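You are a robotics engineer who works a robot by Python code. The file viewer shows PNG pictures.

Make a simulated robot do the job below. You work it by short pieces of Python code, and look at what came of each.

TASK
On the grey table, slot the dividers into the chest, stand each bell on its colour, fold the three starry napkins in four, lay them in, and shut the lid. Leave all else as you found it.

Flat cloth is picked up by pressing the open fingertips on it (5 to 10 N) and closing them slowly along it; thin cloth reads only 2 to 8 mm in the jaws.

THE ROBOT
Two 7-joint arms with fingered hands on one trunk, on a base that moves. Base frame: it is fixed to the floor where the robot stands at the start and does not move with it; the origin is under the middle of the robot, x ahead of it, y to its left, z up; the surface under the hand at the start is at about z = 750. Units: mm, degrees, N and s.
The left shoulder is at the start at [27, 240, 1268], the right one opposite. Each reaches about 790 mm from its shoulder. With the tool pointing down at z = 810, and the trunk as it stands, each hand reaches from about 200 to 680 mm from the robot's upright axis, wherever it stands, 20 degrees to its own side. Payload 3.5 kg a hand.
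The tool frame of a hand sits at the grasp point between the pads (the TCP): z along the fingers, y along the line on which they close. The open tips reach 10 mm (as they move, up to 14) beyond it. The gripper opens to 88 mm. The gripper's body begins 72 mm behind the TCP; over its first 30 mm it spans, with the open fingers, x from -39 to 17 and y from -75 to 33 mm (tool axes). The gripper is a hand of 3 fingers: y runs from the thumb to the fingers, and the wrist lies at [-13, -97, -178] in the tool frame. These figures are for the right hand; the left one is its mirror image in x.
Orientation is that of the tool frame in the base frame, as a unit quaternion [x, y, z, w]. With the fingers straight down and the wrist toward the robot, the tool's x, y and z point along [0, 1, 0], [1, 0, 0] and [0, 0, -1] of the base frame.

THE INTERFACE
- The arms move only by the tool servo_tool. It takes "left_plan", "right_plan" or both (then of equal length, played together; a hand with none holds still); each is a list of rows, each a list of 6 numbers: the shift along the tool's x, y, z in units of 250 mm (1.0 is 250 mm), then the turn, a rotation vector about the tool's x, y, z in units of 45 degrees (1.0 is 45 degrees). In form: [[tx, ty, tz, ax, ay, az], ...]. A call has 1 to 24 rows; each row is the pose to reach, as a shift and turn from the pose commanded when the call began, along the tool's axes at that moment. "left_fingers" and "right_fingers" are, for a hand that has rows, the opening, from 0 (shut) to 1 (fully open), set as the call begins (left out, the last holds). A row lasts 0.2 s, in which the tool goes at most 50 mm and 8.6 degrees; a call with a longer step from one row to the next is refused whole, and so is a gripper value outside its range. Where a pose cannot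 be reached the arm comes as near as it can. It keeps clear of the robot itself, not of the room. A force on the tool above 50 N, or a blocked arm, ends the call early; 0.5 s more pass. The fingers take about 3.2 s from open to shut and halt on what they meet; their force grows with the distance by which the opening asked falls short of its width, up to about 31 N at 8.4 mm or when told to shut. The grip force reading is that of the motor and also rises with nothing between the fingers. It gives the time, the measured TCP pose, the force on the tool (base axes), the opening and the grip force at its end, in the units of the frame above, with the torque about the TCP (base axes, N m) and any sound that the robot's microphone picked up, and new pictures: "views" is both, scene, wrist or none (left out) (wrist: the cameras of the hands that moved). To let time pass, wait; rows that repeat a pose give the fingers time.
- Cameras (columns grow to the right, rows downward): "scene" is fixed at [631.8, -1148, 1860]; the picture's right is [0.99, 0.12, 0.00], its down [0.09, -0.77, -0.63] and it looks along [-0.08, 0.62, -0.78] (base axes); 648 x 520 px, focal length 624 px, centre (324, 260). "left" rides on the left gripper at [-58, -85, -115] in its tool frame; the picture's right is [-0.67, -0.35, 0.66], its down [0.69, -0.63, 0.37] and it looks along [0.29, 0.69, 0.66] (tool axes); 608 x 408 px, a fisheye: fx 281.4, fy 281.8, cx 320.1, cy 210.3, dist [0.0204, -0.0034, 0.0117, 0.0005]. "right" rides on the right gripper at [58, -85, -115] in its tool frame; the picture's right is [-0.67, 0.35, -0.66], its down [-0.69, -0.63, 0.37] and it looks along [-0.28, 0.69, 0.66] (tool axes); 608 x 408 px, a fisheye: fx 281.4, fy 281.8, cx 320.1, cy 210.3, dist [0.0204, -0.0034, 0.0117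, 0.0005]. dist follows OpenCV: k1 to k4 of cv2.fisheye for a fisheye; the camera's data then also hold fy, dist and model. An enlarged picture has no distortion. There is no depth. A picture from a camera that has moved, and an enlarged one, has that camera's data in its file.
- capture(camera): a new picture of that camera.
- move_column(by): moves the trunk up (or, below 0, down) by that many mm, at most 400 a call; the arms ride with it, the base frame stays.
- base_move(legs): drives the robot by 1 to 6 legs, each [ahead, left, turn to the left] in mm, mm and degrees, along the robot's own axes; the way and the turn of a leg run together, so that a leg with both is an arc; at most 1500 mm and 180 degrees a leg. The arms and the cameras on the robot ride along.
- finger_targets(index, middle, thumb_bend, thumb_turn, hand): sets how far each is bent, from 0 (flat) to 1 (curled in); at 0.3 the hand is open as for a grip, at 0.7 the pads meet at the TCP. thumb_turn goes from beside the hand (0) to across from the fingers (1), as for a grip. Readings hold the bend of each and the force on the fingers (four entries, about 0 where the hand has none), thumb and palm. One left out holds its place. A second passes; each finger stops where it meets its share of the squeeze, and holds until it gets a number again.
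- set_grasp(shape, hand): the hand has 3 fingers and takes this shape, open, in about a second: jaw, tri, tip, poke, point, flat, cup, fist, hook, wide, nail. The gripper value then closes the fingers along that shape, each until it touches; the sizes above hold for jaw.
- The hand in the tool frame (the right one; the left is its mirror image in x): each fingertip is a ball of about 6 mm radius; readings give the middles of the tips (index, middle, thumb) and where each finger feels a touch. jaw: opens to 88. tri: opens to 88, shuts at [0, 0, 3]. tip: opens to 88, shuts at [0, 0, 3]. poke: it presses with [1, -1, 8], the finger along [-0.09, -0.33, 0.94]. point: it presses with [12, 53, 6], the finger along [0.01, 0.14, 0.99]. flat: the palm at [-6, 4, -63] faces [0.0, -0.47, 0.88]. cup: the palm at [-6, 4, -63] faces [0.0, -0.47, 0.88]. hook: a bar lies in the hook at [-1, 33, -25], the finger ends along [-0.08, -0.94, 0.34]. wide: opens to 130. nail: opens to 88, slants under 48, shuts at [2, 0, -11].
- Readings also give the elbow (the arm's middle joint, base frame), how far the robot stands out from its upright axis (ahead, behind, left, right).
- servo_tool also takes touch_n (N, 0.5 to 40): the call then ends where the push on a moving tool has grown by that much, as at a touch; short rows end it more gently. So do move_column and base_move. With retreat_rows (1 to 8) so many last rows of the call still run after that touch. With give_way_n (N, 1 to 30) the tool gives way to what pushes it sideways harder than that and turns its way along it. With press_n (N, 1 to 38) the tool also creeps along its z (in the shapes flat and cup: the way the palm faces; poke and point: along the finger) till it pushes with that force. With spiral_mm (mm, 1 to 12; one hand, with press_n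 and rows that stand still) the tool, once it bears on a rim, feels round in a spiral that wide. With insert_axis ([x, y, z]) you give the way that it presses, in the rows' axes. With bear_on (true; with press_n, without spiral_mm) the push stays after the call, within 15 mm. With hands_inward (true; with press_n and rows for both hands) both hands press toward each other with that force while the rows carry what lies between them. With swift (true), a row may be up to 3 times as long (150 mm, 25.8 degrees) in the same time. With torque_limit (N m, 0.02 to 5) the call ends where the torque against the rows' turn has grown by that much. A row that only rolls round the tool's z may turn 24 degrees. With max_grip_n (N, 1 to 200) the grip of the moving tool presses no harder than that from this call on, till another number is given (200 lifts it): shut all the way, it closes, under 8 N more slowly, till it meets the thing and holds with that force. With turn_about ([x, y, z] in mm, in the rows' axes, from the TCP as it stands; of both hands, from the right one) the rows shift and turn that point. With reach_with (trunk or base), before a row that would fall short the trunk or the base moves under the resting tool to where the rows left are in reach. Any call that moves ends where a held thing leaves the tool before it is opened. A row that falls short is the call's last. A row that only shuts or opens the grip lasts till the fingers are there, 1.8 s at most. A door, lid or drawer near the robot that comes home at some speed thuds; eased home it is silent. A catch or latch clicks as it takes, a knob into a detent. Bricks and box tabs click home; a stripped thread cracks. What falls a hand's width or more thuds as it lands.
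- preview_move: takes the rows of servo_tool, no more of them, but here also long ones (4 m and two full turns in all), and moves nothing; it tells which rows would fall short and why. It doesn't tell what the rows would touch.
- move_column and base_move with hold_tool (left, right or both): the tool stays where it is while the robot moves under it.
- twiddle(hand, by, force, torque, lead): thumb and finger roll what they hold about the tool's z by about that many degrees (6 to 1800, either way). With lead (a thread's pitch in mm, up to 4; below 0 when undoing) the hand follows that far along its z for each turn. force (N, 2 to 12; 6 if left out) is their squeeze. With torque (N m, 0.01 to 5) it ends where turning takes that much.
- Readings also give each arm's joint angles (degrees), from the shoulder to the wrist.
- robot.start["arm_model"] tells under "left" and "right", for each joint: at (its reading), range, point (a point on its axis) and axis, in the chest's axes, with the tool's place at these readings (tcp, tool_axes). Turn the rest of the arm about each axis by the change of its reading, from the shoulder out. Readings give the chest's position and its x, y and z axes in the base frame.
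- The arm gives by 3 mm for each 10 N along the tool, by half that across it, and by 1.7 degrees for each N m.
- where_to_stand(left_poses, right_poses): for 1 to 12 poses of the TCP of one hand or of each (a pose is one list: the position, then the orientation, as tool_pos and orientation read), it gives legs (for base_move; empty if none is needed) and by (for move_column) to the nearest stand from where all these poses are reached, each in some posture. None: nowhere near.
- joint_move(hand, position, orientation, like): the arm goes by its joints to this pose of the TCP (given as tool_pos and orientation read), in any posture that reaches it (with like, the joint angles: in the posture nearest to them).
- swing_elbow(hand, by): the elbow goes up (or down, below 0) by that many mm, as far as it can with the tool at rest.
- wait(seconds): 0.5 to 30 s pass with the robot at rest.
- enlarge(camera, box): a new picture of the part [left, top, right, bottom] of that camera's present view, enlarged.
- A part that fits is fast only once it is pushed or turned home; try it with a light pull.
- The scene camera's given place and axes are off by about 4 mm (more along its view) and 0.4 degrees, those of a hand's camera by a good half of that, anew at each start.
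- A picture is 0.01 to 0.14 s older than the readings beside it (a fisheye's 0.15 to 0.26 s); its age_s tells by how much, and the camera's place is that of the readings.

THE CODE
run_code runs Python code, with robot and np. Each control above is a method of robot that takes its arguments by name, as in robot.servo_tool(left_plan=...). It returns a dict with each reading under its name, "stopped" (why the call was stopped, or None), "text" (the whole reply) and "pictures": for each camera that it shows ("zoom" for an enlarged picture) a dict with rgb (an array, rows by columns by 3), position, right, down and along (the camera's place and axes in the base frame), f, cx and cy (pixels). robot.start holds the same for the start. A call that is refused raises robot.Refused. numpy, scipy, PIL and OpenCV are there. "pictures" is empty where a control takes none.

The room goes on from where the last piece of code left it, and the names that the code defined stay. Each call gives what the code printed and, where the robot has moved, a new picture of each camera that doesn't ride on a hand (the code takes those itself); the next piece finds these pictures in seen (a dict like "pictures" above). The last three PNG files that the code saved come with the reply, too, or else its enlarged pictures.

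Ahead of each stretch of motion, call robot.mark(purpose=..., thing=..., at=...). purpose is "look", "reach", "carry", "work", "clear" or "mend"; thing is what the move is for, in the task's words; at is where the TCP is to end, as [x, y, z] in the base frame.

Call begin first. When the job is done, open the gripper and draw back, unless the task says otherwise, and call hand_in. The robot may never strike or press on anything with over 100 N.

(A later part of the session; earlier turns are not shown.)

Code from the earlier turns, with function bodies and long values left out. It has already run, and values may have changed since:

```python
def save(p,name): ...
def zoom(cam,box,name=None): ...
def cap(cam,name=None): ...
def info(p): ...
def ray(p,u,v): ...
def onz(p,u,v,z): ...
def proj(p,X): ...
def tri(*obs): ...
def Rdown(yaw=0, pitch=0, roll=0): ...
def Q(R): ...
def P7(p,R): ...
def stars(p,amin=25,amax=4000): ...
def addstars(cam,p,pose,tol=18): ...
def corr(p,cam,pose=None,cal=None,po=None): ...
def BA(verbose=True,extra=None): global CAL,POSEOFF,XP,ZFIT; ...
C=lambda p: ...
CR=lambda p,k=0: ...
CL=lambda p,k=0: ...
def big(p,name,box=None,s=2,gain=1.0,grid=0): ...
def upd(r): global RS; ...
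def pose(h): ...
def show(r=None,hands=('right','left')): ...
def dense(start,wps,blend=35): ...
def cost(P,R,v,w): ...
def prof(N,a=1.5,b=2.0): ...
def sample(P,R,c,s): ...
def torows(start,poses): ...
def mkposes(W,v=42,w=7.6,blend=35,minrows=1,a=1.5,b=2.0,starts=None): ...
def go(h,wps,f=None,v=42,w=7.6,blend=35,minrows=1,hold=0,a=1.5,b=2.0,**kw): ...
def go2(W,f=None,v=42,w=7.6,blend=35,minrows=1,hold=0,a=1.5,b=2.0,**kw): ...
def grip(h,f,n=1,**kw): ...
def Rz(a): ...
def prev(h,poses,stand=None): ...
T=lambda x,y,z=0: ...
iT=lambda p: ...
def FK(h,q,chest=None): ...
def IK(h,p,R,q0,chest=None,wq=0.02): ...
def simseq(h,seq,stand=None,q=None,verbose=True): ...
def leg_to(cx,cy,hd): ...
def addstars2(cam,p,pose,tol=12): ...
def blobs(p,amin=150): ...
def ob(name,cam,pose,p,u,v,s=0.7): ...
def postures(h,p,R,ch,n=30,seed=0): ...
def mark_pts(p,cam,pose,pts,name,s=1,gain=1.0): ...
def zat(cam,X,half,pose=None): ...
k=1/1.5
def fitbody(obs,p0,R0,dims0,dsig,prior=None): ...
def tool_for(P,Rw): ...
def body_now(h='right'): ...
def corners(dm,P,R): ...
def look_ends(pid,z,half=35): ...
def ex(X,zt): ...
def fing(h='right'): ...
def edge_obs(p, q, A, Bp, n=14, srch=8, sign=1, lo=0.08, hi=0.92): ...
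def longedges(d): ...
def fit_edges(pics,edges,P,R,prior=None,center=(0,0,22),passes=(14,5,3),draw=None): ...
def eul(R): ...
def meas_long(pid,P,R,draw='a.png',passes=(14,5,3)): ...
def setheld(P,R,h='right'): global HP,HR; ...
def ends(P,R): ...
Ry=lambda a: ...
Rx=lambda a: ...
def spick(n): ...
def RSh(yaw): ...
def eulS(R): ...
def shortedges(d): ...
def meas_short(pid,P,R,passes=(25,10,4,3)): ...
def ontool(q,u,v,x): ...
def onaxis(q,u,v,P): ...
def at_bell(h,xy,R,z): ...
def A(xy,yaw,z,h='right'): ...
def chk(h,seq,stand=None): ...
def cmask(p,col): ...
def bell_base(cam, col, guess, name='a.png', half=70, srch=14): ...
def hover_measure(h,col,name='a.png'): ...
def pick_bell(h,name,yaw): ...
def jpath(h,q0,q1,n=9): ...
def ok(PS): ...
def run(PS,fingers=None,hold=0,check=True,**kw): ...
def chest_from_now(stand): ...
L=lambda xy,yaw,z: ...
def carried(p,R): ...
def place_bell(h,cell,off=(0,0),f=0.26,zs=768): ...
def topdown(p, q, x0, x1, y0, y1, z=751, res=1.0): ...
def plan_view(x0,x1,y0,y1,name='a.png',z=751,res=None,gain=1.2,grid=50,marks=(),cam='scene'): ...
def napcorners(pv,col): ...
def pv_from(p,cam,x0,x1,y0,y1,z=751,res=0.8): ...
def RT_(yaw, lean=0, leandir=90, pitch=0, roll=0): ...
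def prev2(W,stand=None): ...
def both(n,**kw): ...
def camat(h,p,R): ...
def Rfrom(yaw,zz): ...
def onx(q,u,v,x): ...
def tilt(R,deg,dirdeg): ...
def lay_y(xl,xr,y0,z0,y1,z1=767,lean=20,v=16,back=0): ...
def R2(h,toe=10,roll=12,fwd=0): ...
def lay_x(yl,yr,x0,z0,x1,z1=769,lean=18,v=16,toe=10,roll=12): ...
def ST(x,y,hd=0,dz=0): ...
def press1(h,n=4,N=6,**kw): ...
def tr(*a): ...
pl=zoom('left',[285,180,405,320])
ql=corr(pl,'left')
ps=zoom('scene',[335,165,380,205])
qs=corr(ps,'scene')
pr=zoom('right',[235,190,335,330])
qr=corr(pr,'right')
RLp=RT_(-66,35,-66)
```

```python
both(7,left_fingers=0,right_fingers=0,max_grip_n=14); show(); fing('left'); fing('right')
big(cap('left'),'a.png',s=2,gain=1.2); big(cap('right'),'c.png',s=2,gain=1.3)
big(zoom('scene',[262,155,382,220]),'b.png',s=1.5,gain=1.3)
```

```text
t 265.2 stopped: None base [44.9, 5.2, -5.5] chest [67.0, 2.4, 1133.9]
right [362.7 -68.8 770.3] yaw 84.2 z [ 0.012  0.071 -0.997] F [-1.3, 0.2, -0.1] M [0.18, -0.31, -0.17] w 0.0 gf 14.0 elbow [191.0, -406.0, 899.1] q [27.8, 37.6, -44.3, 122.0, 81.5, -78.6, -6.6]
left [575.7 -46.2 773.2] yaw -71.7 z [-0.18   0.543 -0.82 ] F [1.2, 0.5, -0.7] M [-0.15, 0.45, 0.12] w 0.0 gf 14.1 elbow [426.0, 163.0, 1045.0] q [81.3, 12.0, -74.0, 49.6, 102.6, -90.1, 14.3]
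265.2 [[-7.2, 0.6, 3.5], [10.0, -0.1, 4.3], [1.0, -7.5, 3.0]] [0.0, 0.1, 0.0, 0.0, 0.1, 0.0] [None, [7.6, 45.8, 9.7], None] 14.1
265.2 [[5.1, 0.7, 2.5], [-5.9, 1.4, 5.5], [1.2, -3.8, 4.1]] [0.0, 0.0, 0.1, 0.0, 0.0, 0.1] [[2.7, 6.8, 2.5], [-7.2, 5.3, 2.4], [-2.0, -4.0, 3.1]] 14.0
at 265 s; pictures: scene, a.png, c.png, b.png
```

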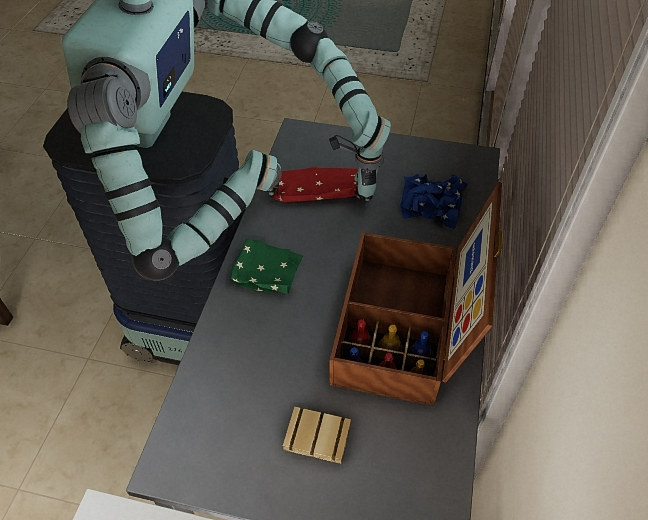

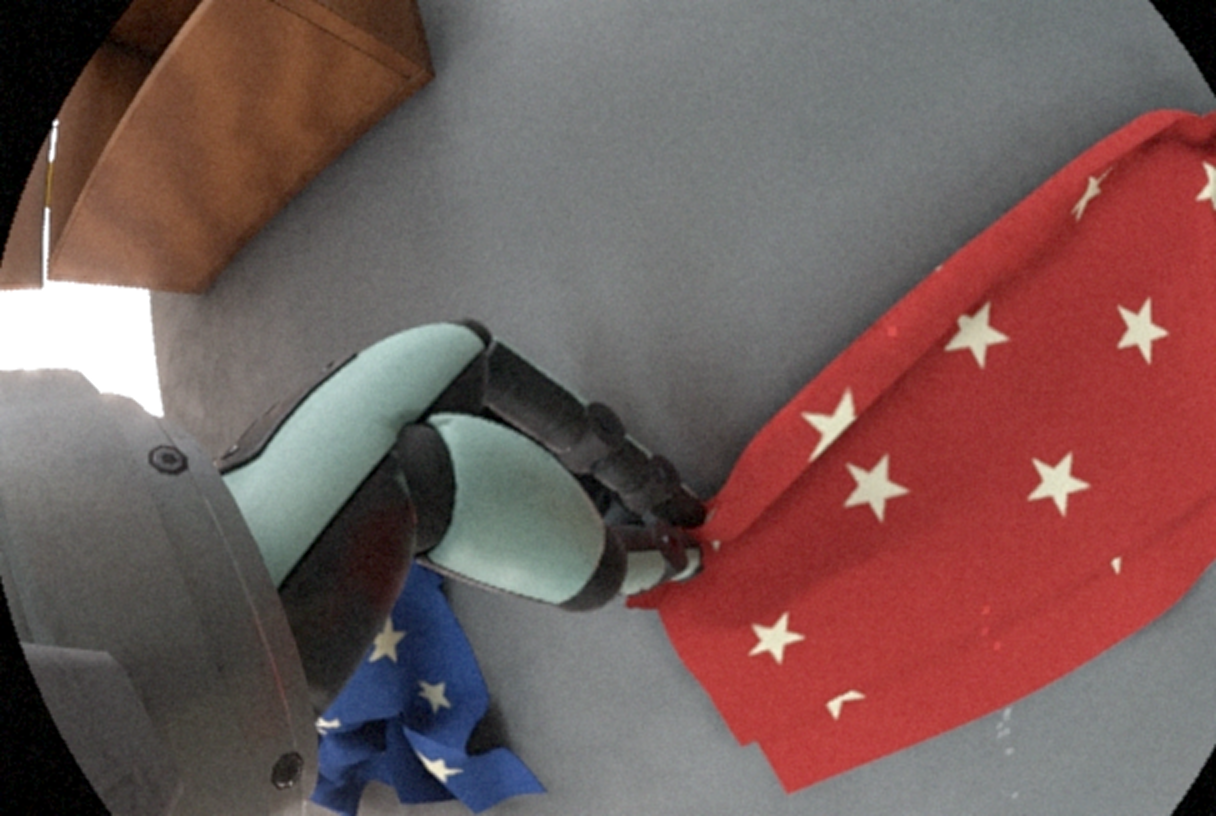

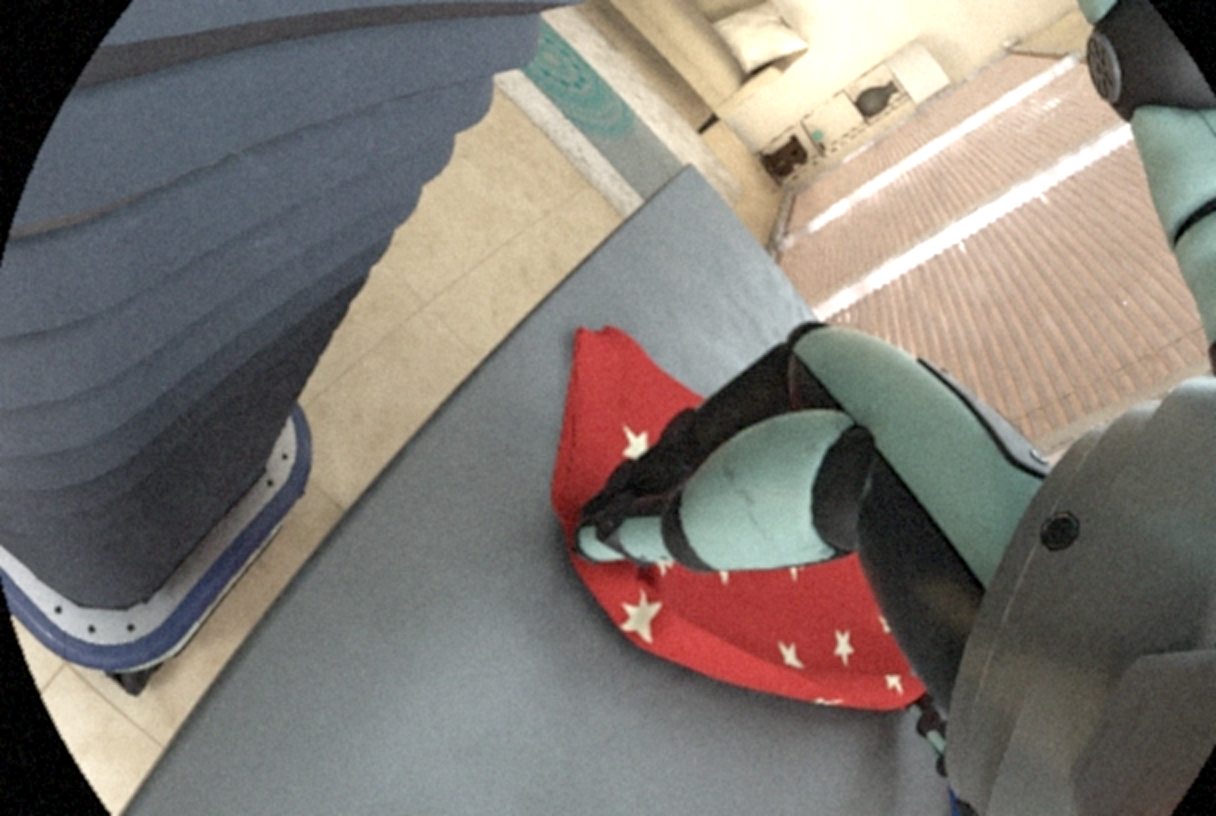

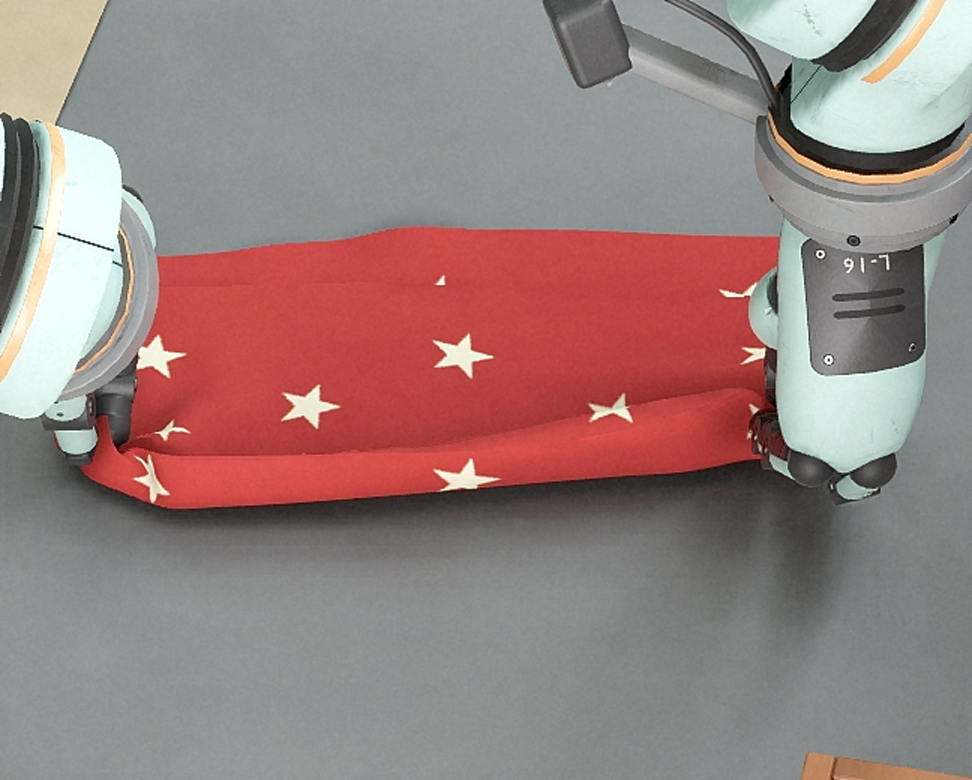

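```python
big(zoom('right',[255,215,345,325]),'a.png',s=1.5,gain=2.0)
big(zoom('scene',[264,180,294,205]),'b.png',s=1.5,gain=1.4)
big(zoom('left',[305,235,385,315]),'c.png',s=1.5,gain=1.8)
```

```text
at 265 s; pictures: a.png, b.png, c.png
```

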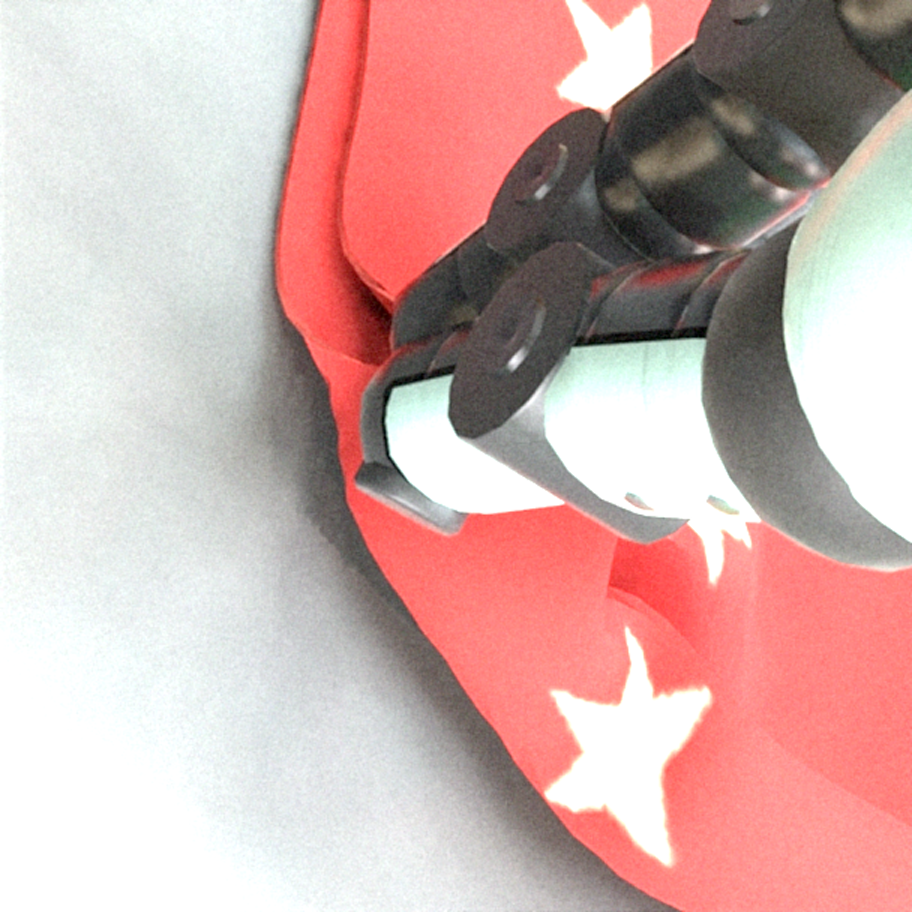

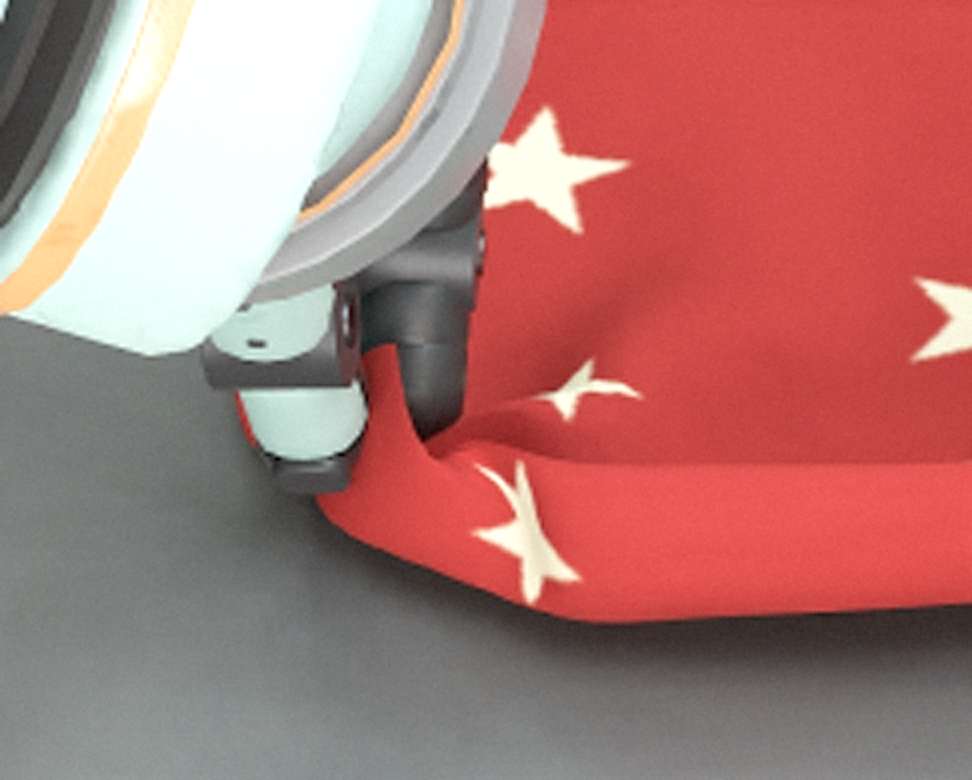

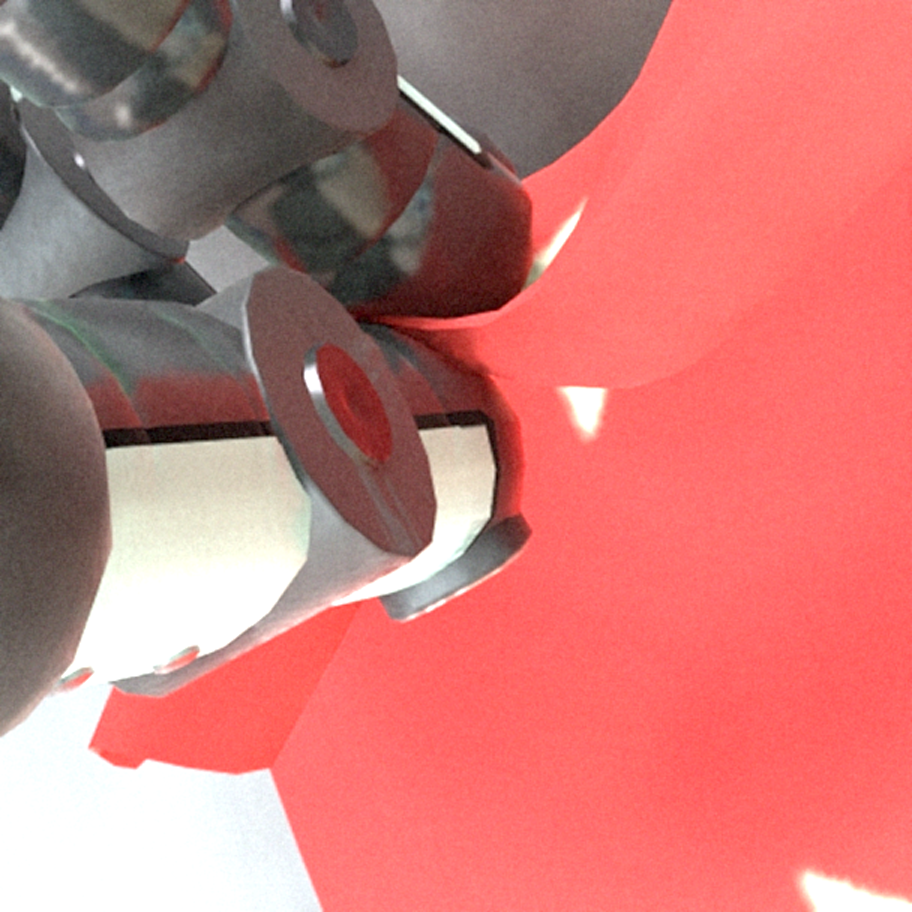

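```python
robot.mark(purpose='mend',thing='red napkin',at=T(363,90,895).tolist())
go2({'left':[(T(580,28,835),RT_(-80,15,-80)),(T(583,90,895),RT_(-90))],'right':[(T(365,0,835),RT_(90,2,-90)),(T(363,90,895),RT_(90))]},v=24,hold=2); show()
pl=cap('left'); pr=cap('right'); ps=zoom('scene',[255,85,405,215])
big(pl,'a.png',s=2,grid=50); big(pr,'b.png',s=2,grid=50); big(ps,'c.png',s=1.5,grid=50)
```

```text
t 268.3 stopped: None base [44.9, 5.2, -5.5] chest [67.4, 3.9, 1134.2]
right [370.3  53.4 894.1] yaw 84.2 z [-0.004  0.    -1.   ] F [-2.1, -0.4, -0.2] M [0.14, -0.43, -0.27] w 0.0 gf 13.7 elbow [332.0, -304.0, 957.0] q [58.0, 21.4, -52.8, 120.9, 87.7, -96.0, 31.9]
left [588.9  30.4 894.6] yaw -95.7 z [ 0.002  0.002 -1.   ] F [-0.9, -0.4, -1.1] M [-0.17, -0.26, 0.19] w 0.0 gf 14.5 elbow [416.0, 338.0, 1050.0] q [69.0, 43.0, -50.4, 83.2, 119.7, -82.7, -21.5]
at 268 s; pictures: scene, a.png, b.png, c.png
```

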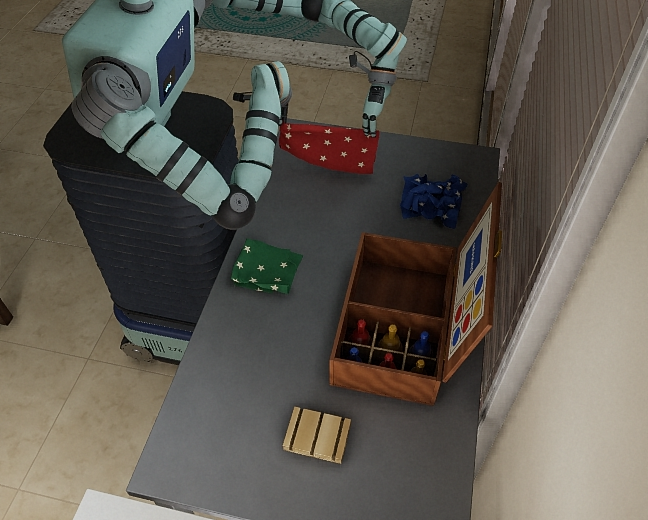

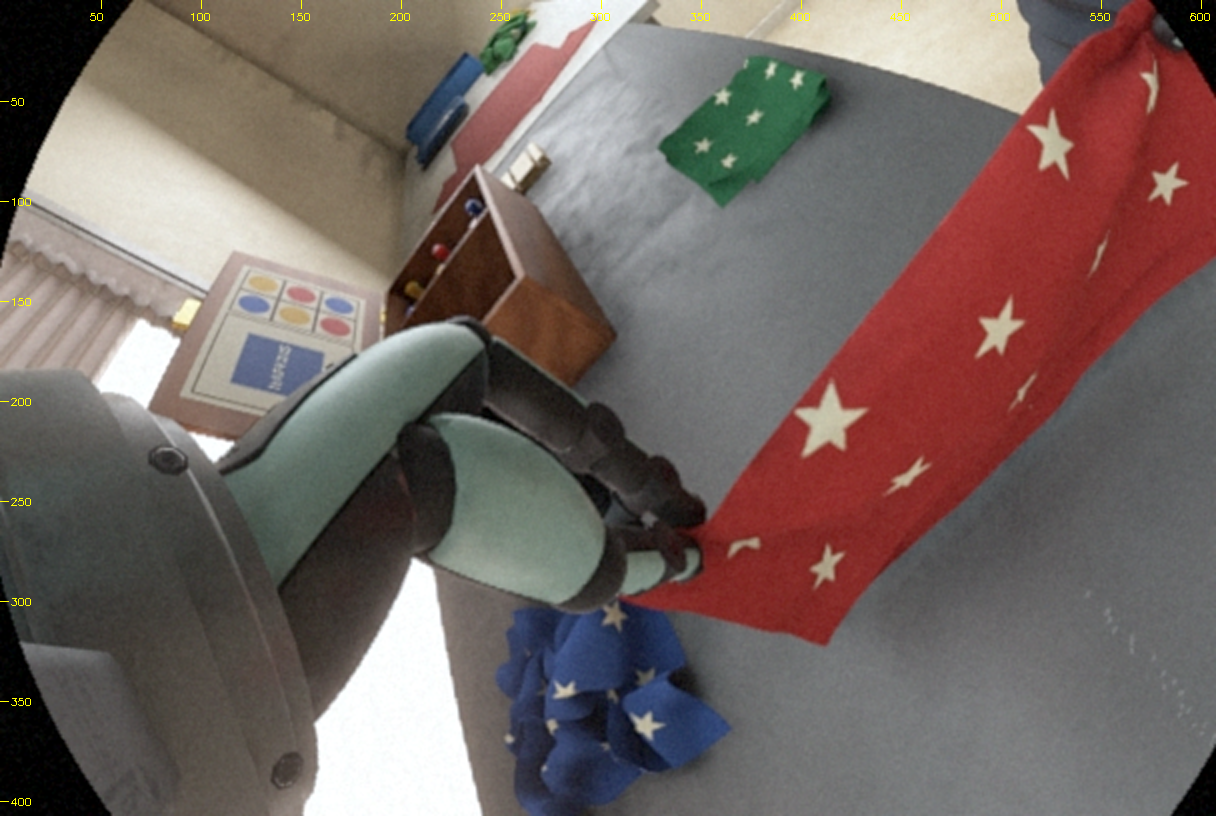

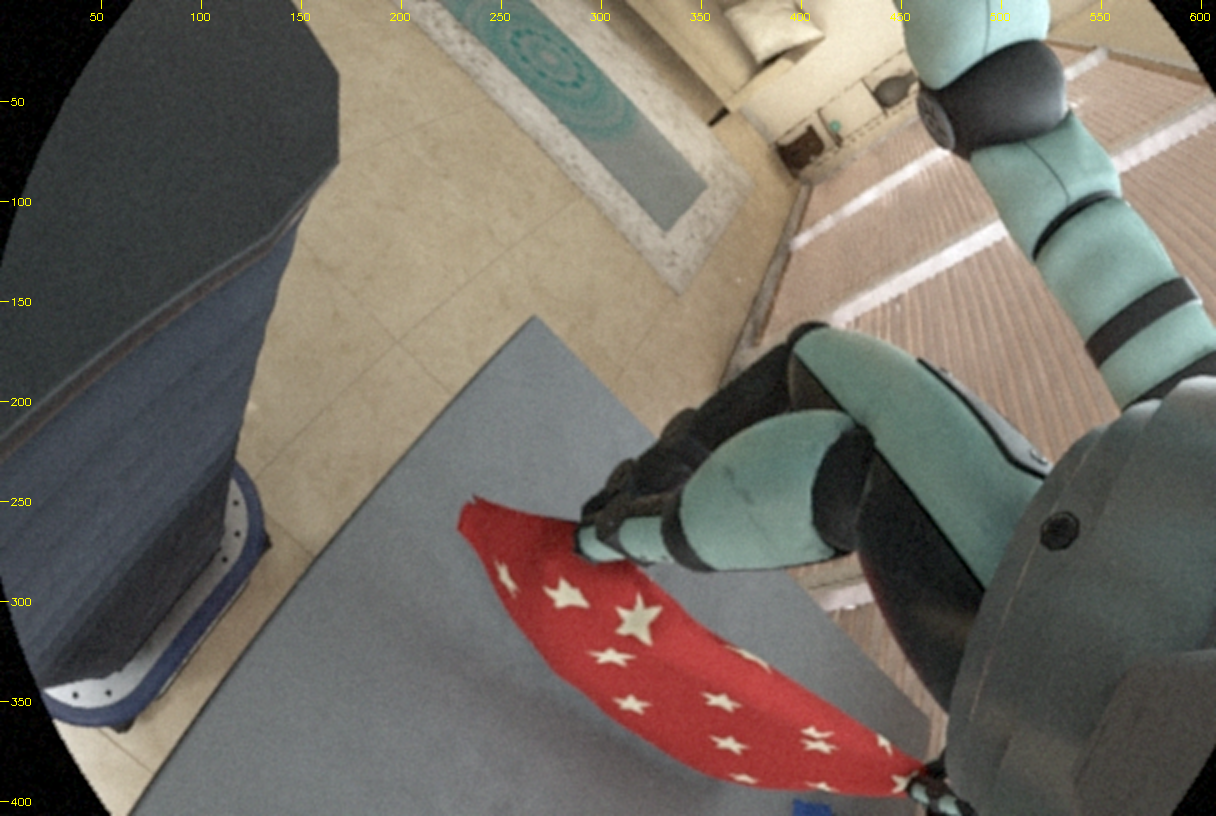

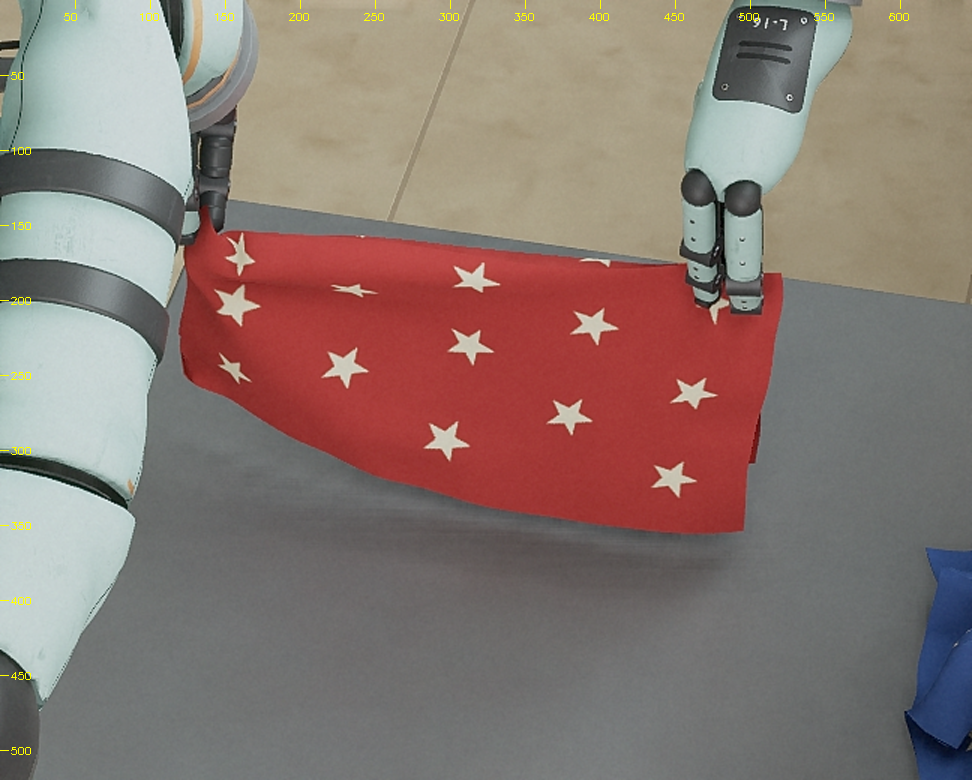

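```python
ql,qr,qs=corr(pl,'left'),corr(pr,'right'),corr(ps,'scene')
print('far +y corner',tr((ql,828/2,645/2),(qs,755*k,462*k)))
for n,b,c in [('r1 130',(638,620),(240,255)),('r1 81',(565,594),(237,305)),('r1 32',(505,578),(233,368)),('r2 105',(720,701),(352,290)),('r2 56',(611,657),(345,368)),('r3 130',(750,657),(477,278)),('r3 81',(720,701),(471,346)),('r3 32',(631,704),(447,440)),('r4 105',(817,733),(594,326)),('r4 56',(728,744),(569,416)),('r5 81',(820,787),(693,393)),('r5 32',(742,779),(674,479))]:
    print(n,tr((qr,b[0]/2,b[1]/2),(qs,c[0]*k,c[1]*k)))
for z in (755,760,770,780,790): print(z,'far -y',iT(onz(qs,744*k,531*k,z)).round(),'mid -y',iT(onz(qs,440*k,495*k,z)).round(),'near',iT(onz(qs,186*k,378*k,z)).round(),iT(onz(qr,458/2,527/2,z)).round(),iT(onz(qr,473/2,496/2,z)).round())
big(zoom('left',[370,230,490,340]),'a.png',s=1.5,gain=1.8)
big(zoom('right',[210,225,310,325]),'b.png',s=1.5,gain=2)
```

```text
far +y corner (array([597., 111., 786.]), [1.1, 1.1])
r1 130 (array([387.,  76., 887.]), [0.3, 0.3])
r1 81 (array([380.,  88., 850.]), [0.9, 0.9])
r1 32 (array([373.,  98., 807.]), [0.8, 0.8])
r2 105 (array([434.,  74., 880.]), [0.4, 0.4])
r2 56 (array([425.,  91., 822.]), [0.3, 0.3])
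r3 130 (array([475., 119., 853.]), [3.2, 3.2])
r3 81 (array([478.,  98., 838.]), [0.7, 0.7])
r3 32 (array([468.,  92., 790.]), [0.6, 0.6])
r4 105 (array([529., 102., 856.]), [0.8, 0.8])
r4 56 (array([520.,  94., 811.]), [0.7, 0.7])
r5 81 (array([573.,  89., 838.]), [0.8, 0.8])
r5 32 (array([567.,  90., 788.]), [1.0, 1.0])
755 far -y [597. 102. 755.] mid -y [465.  95. 755.] near [337. 145. 755.] [355. 125. 755.] [352. 144. 755.]
760 far -y [598.  96. 760.] mid -y [466.  90. 760.] near [339. 140. 760.] [354. 123. 760.] [351. 141. 760.]
770 far -y [599.  86. 770.] mid -y [468.  80. 770.] near [342. 129. 770.] [352. 118. 770.] [349. 136. 770.]
780 far -y [600.  75. 780.] mid -y [471.  69. 780.] near [346. 118. 780.] [350. 113. 780.] [348. 131. 780.]
790 far -y [602.  64. 790.] mid -y [473.  58. 790.] near [350. 107. 790.] [348. 109. 790.] [346. 125. 790.]
at 269 s; pictures: a.png, b.png
```

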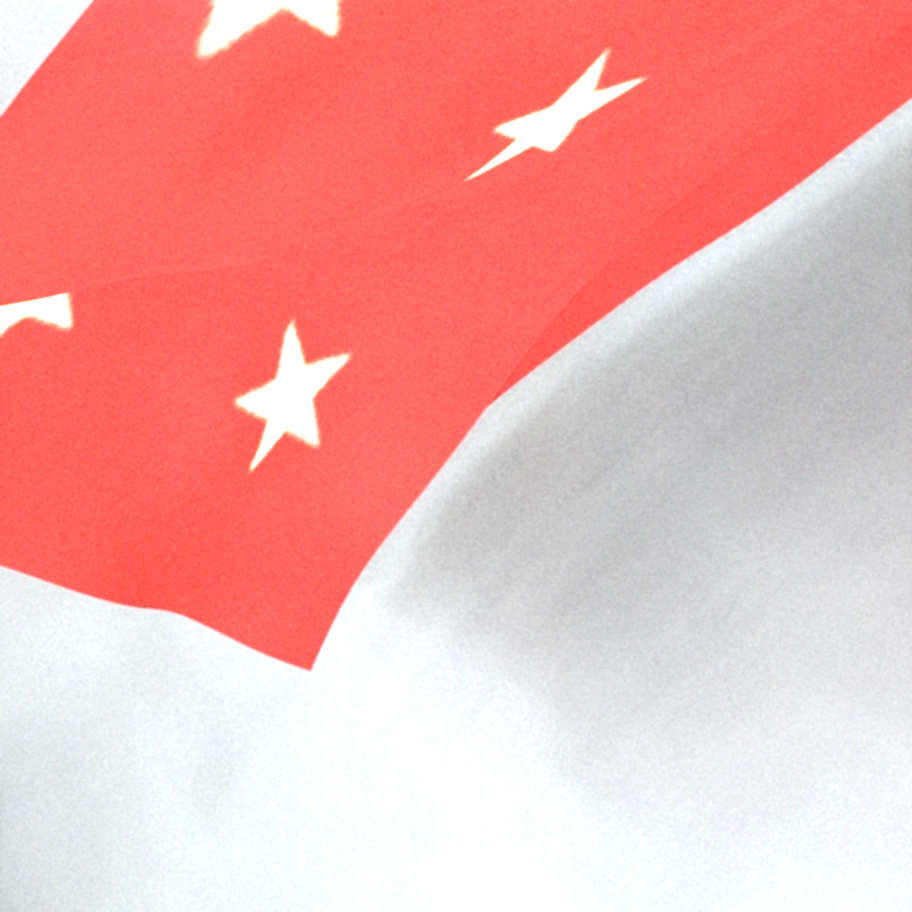

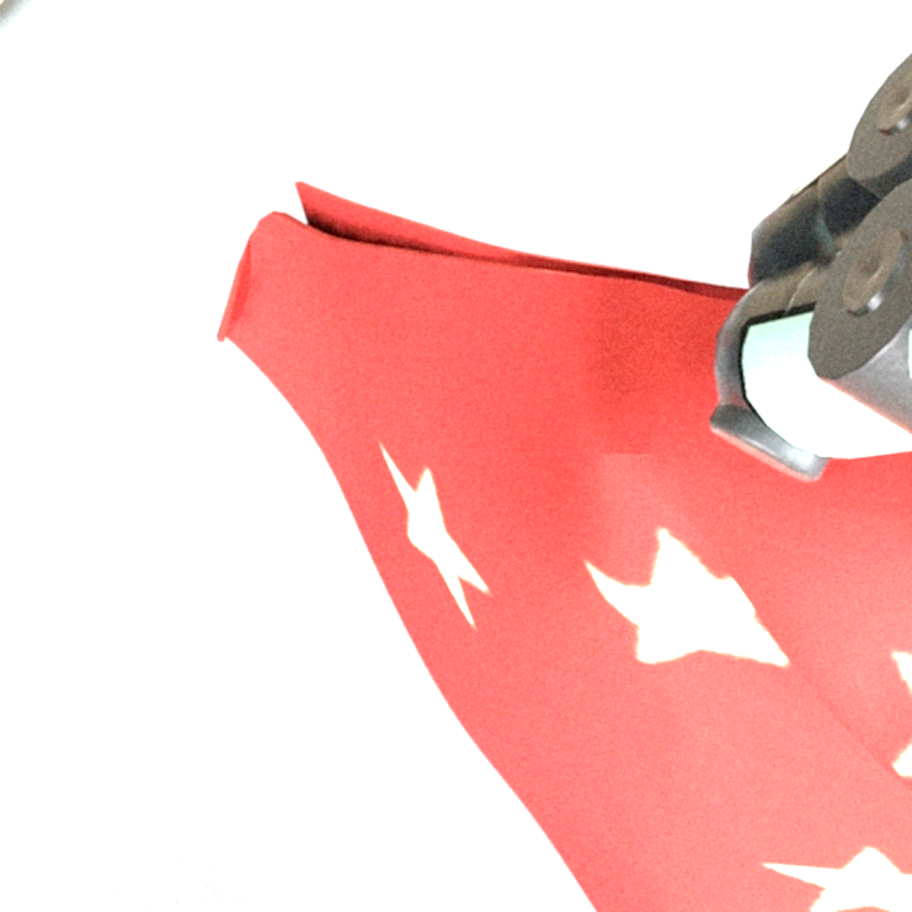

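```python
robot.mark(purpose='work',thing='red napkin',at=T(363,60,864).tolist())
path=[(82,886,2,4),(54,880,6,4),(60,865,8,0)]
W={h:[(T(x,y,z),RT_(yw,ln,-90),b) for y,z,ln,b in path] for h,x,yw in (('left',583,-90),('right',363,90))}
go2(W,v=12,hold=2); show()
pl=zoom('left',[340,110,600,370]); ps=zoom('scene',[265,110,395,205]); pr=cap('right')
big(pl,'a.png',s=1.5,grid=50,gain=1.5); big(pr,'b.png',s=2,grid=50,gain=1.3); big(ps,'c.png',s=1.5,grid=50)
```

```text
t 271.1 stopped: None base [44.9, 5.2, -5.5] chest [67.6, 3.2, 1133.3]
right [367.8  22.5 865. ] yaw 84.4 z [ 0.013  0.137 -0.99 ] F [-1.1, -0.8, -1.1] M [0.44, -0.33, -0.15] w 0.0 gf 14.2 elbow [275.0, -345.0, 913.0] q [44.0, 26.6, -47.7, 125.1, 82.7, -87.3, 16.6]
left [585.4   0.7 865.2] yaw -95.8 z [ 0.013  0.137 -0.99 ] F [-0.5, -0.5, 0.4] M [0.04, -0.2, 0.24] w 0.0 gf 13.7 elbow [428.0, 300.0, 1049.0] q [72.8, 36.5, -56.6, 79.1, 113.3, -83.7, -15.9]
at 271 s; pictures: scene, a.png, b.png, c.png
```

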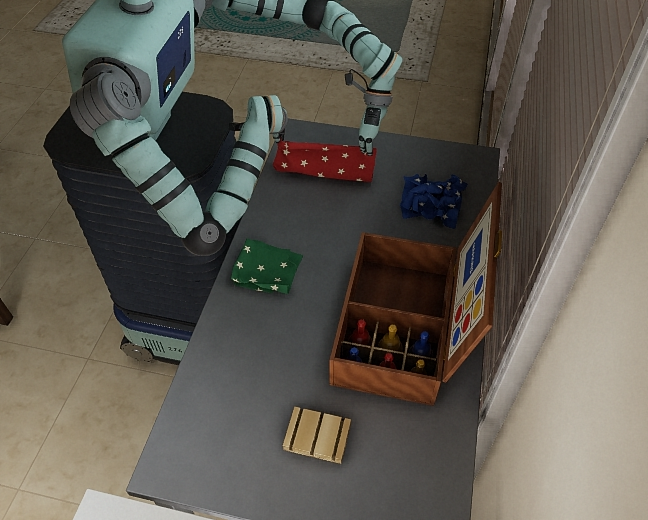

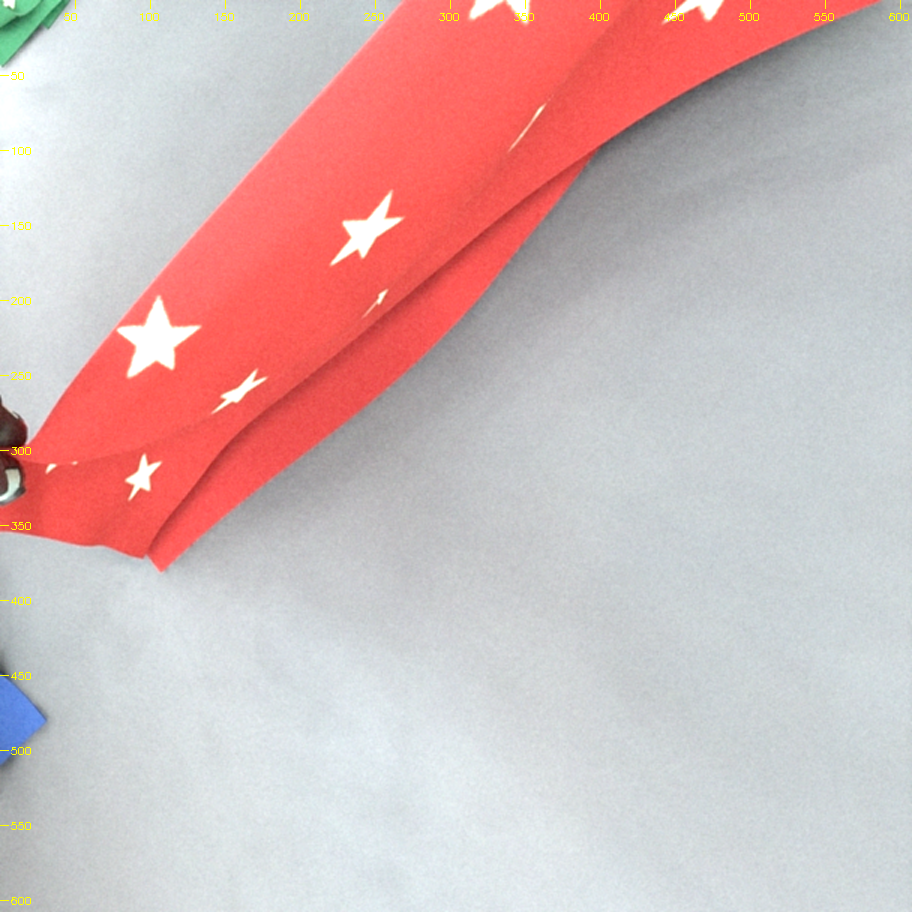

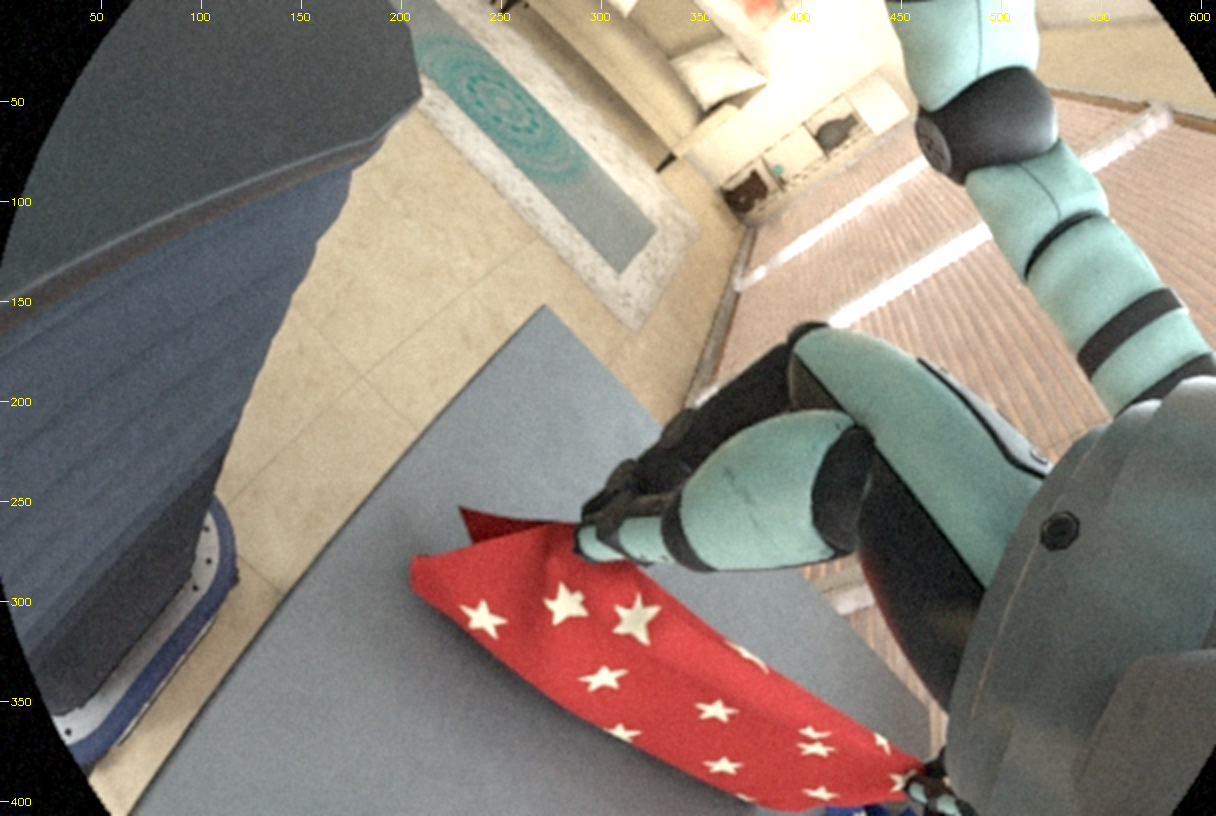

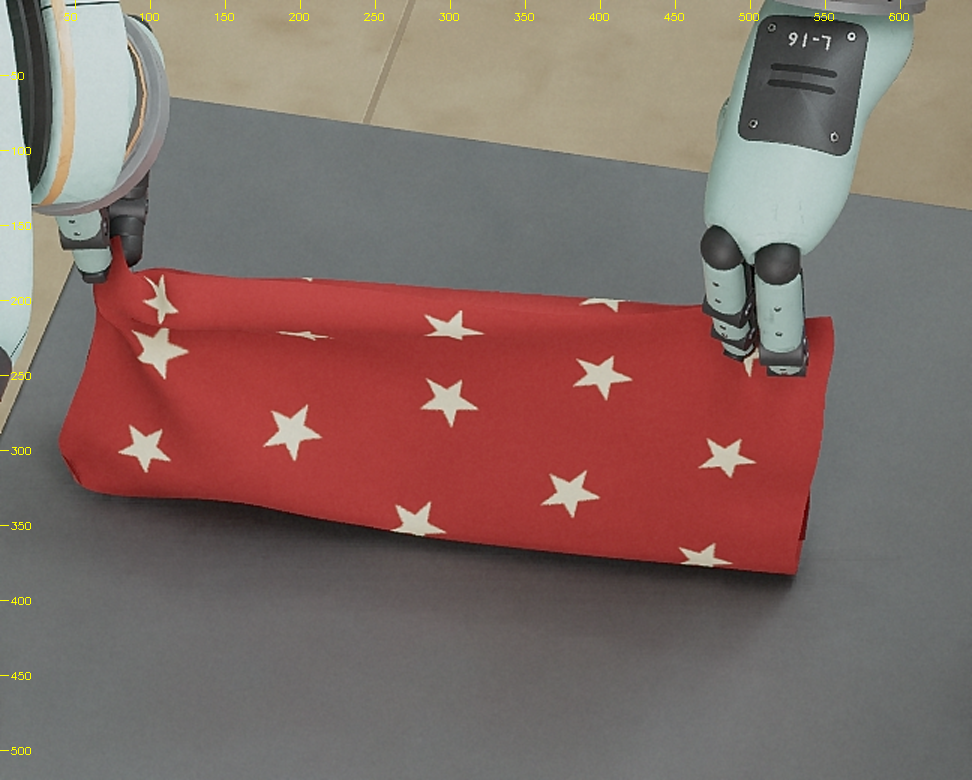

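```python
robot.mark(purpose='work',thing='red napkin',at=T(363,-62,776).tolist())
path=[(52,857,11,5),(15,842,17,15),(-50,791,22,10),(-62,776,22,0)]
W={h:[(T(x,y,z),RT_(yw,ln,-90),b) for y,z,ln,b in path] for h,x,yw in (('left',583,-90),('right',363,90))}
go2(W,v=17,hold=2); show()
pv=plan_view(310,630,-130,190,'a.png',z=753); 
big(cap('left'),'b.png',s=2); big(cap('right'),'c.png',s=2)
```

```text
t 274.7 stopped: None base [44.9, 5.2, -5.5] chest [66.5, 2.1, 1134.4]
right [355.2 -97.6 776.9] yaw 84.3 z [ 0.036  0.368 -0.929] F [-1.0, -1.4, -1.0] M [0.42, -0.21, -0.27] w 0.0 gf 14.3 elbow [122.0, -426.0, 894.0] q [14.0, 41.0, -31.6, 119.4, 99.8, -66.7, -36.5]
left [ 574.  -119.1  775.4] yaw -95.7 z [ 0.038  0.375 -0.926] F [0.7, 0.5, -0.4] M [-0.21, 0.04, 0.24] w 0.0 gf 15.0 elbow [410.0, 123.0, 1038.0] q [81.1, 3.5, -66.5, 39.9, 101.7, -81.4, -18.4]
at 275 s; pictures: scene, a.png, b.png, c.png
```

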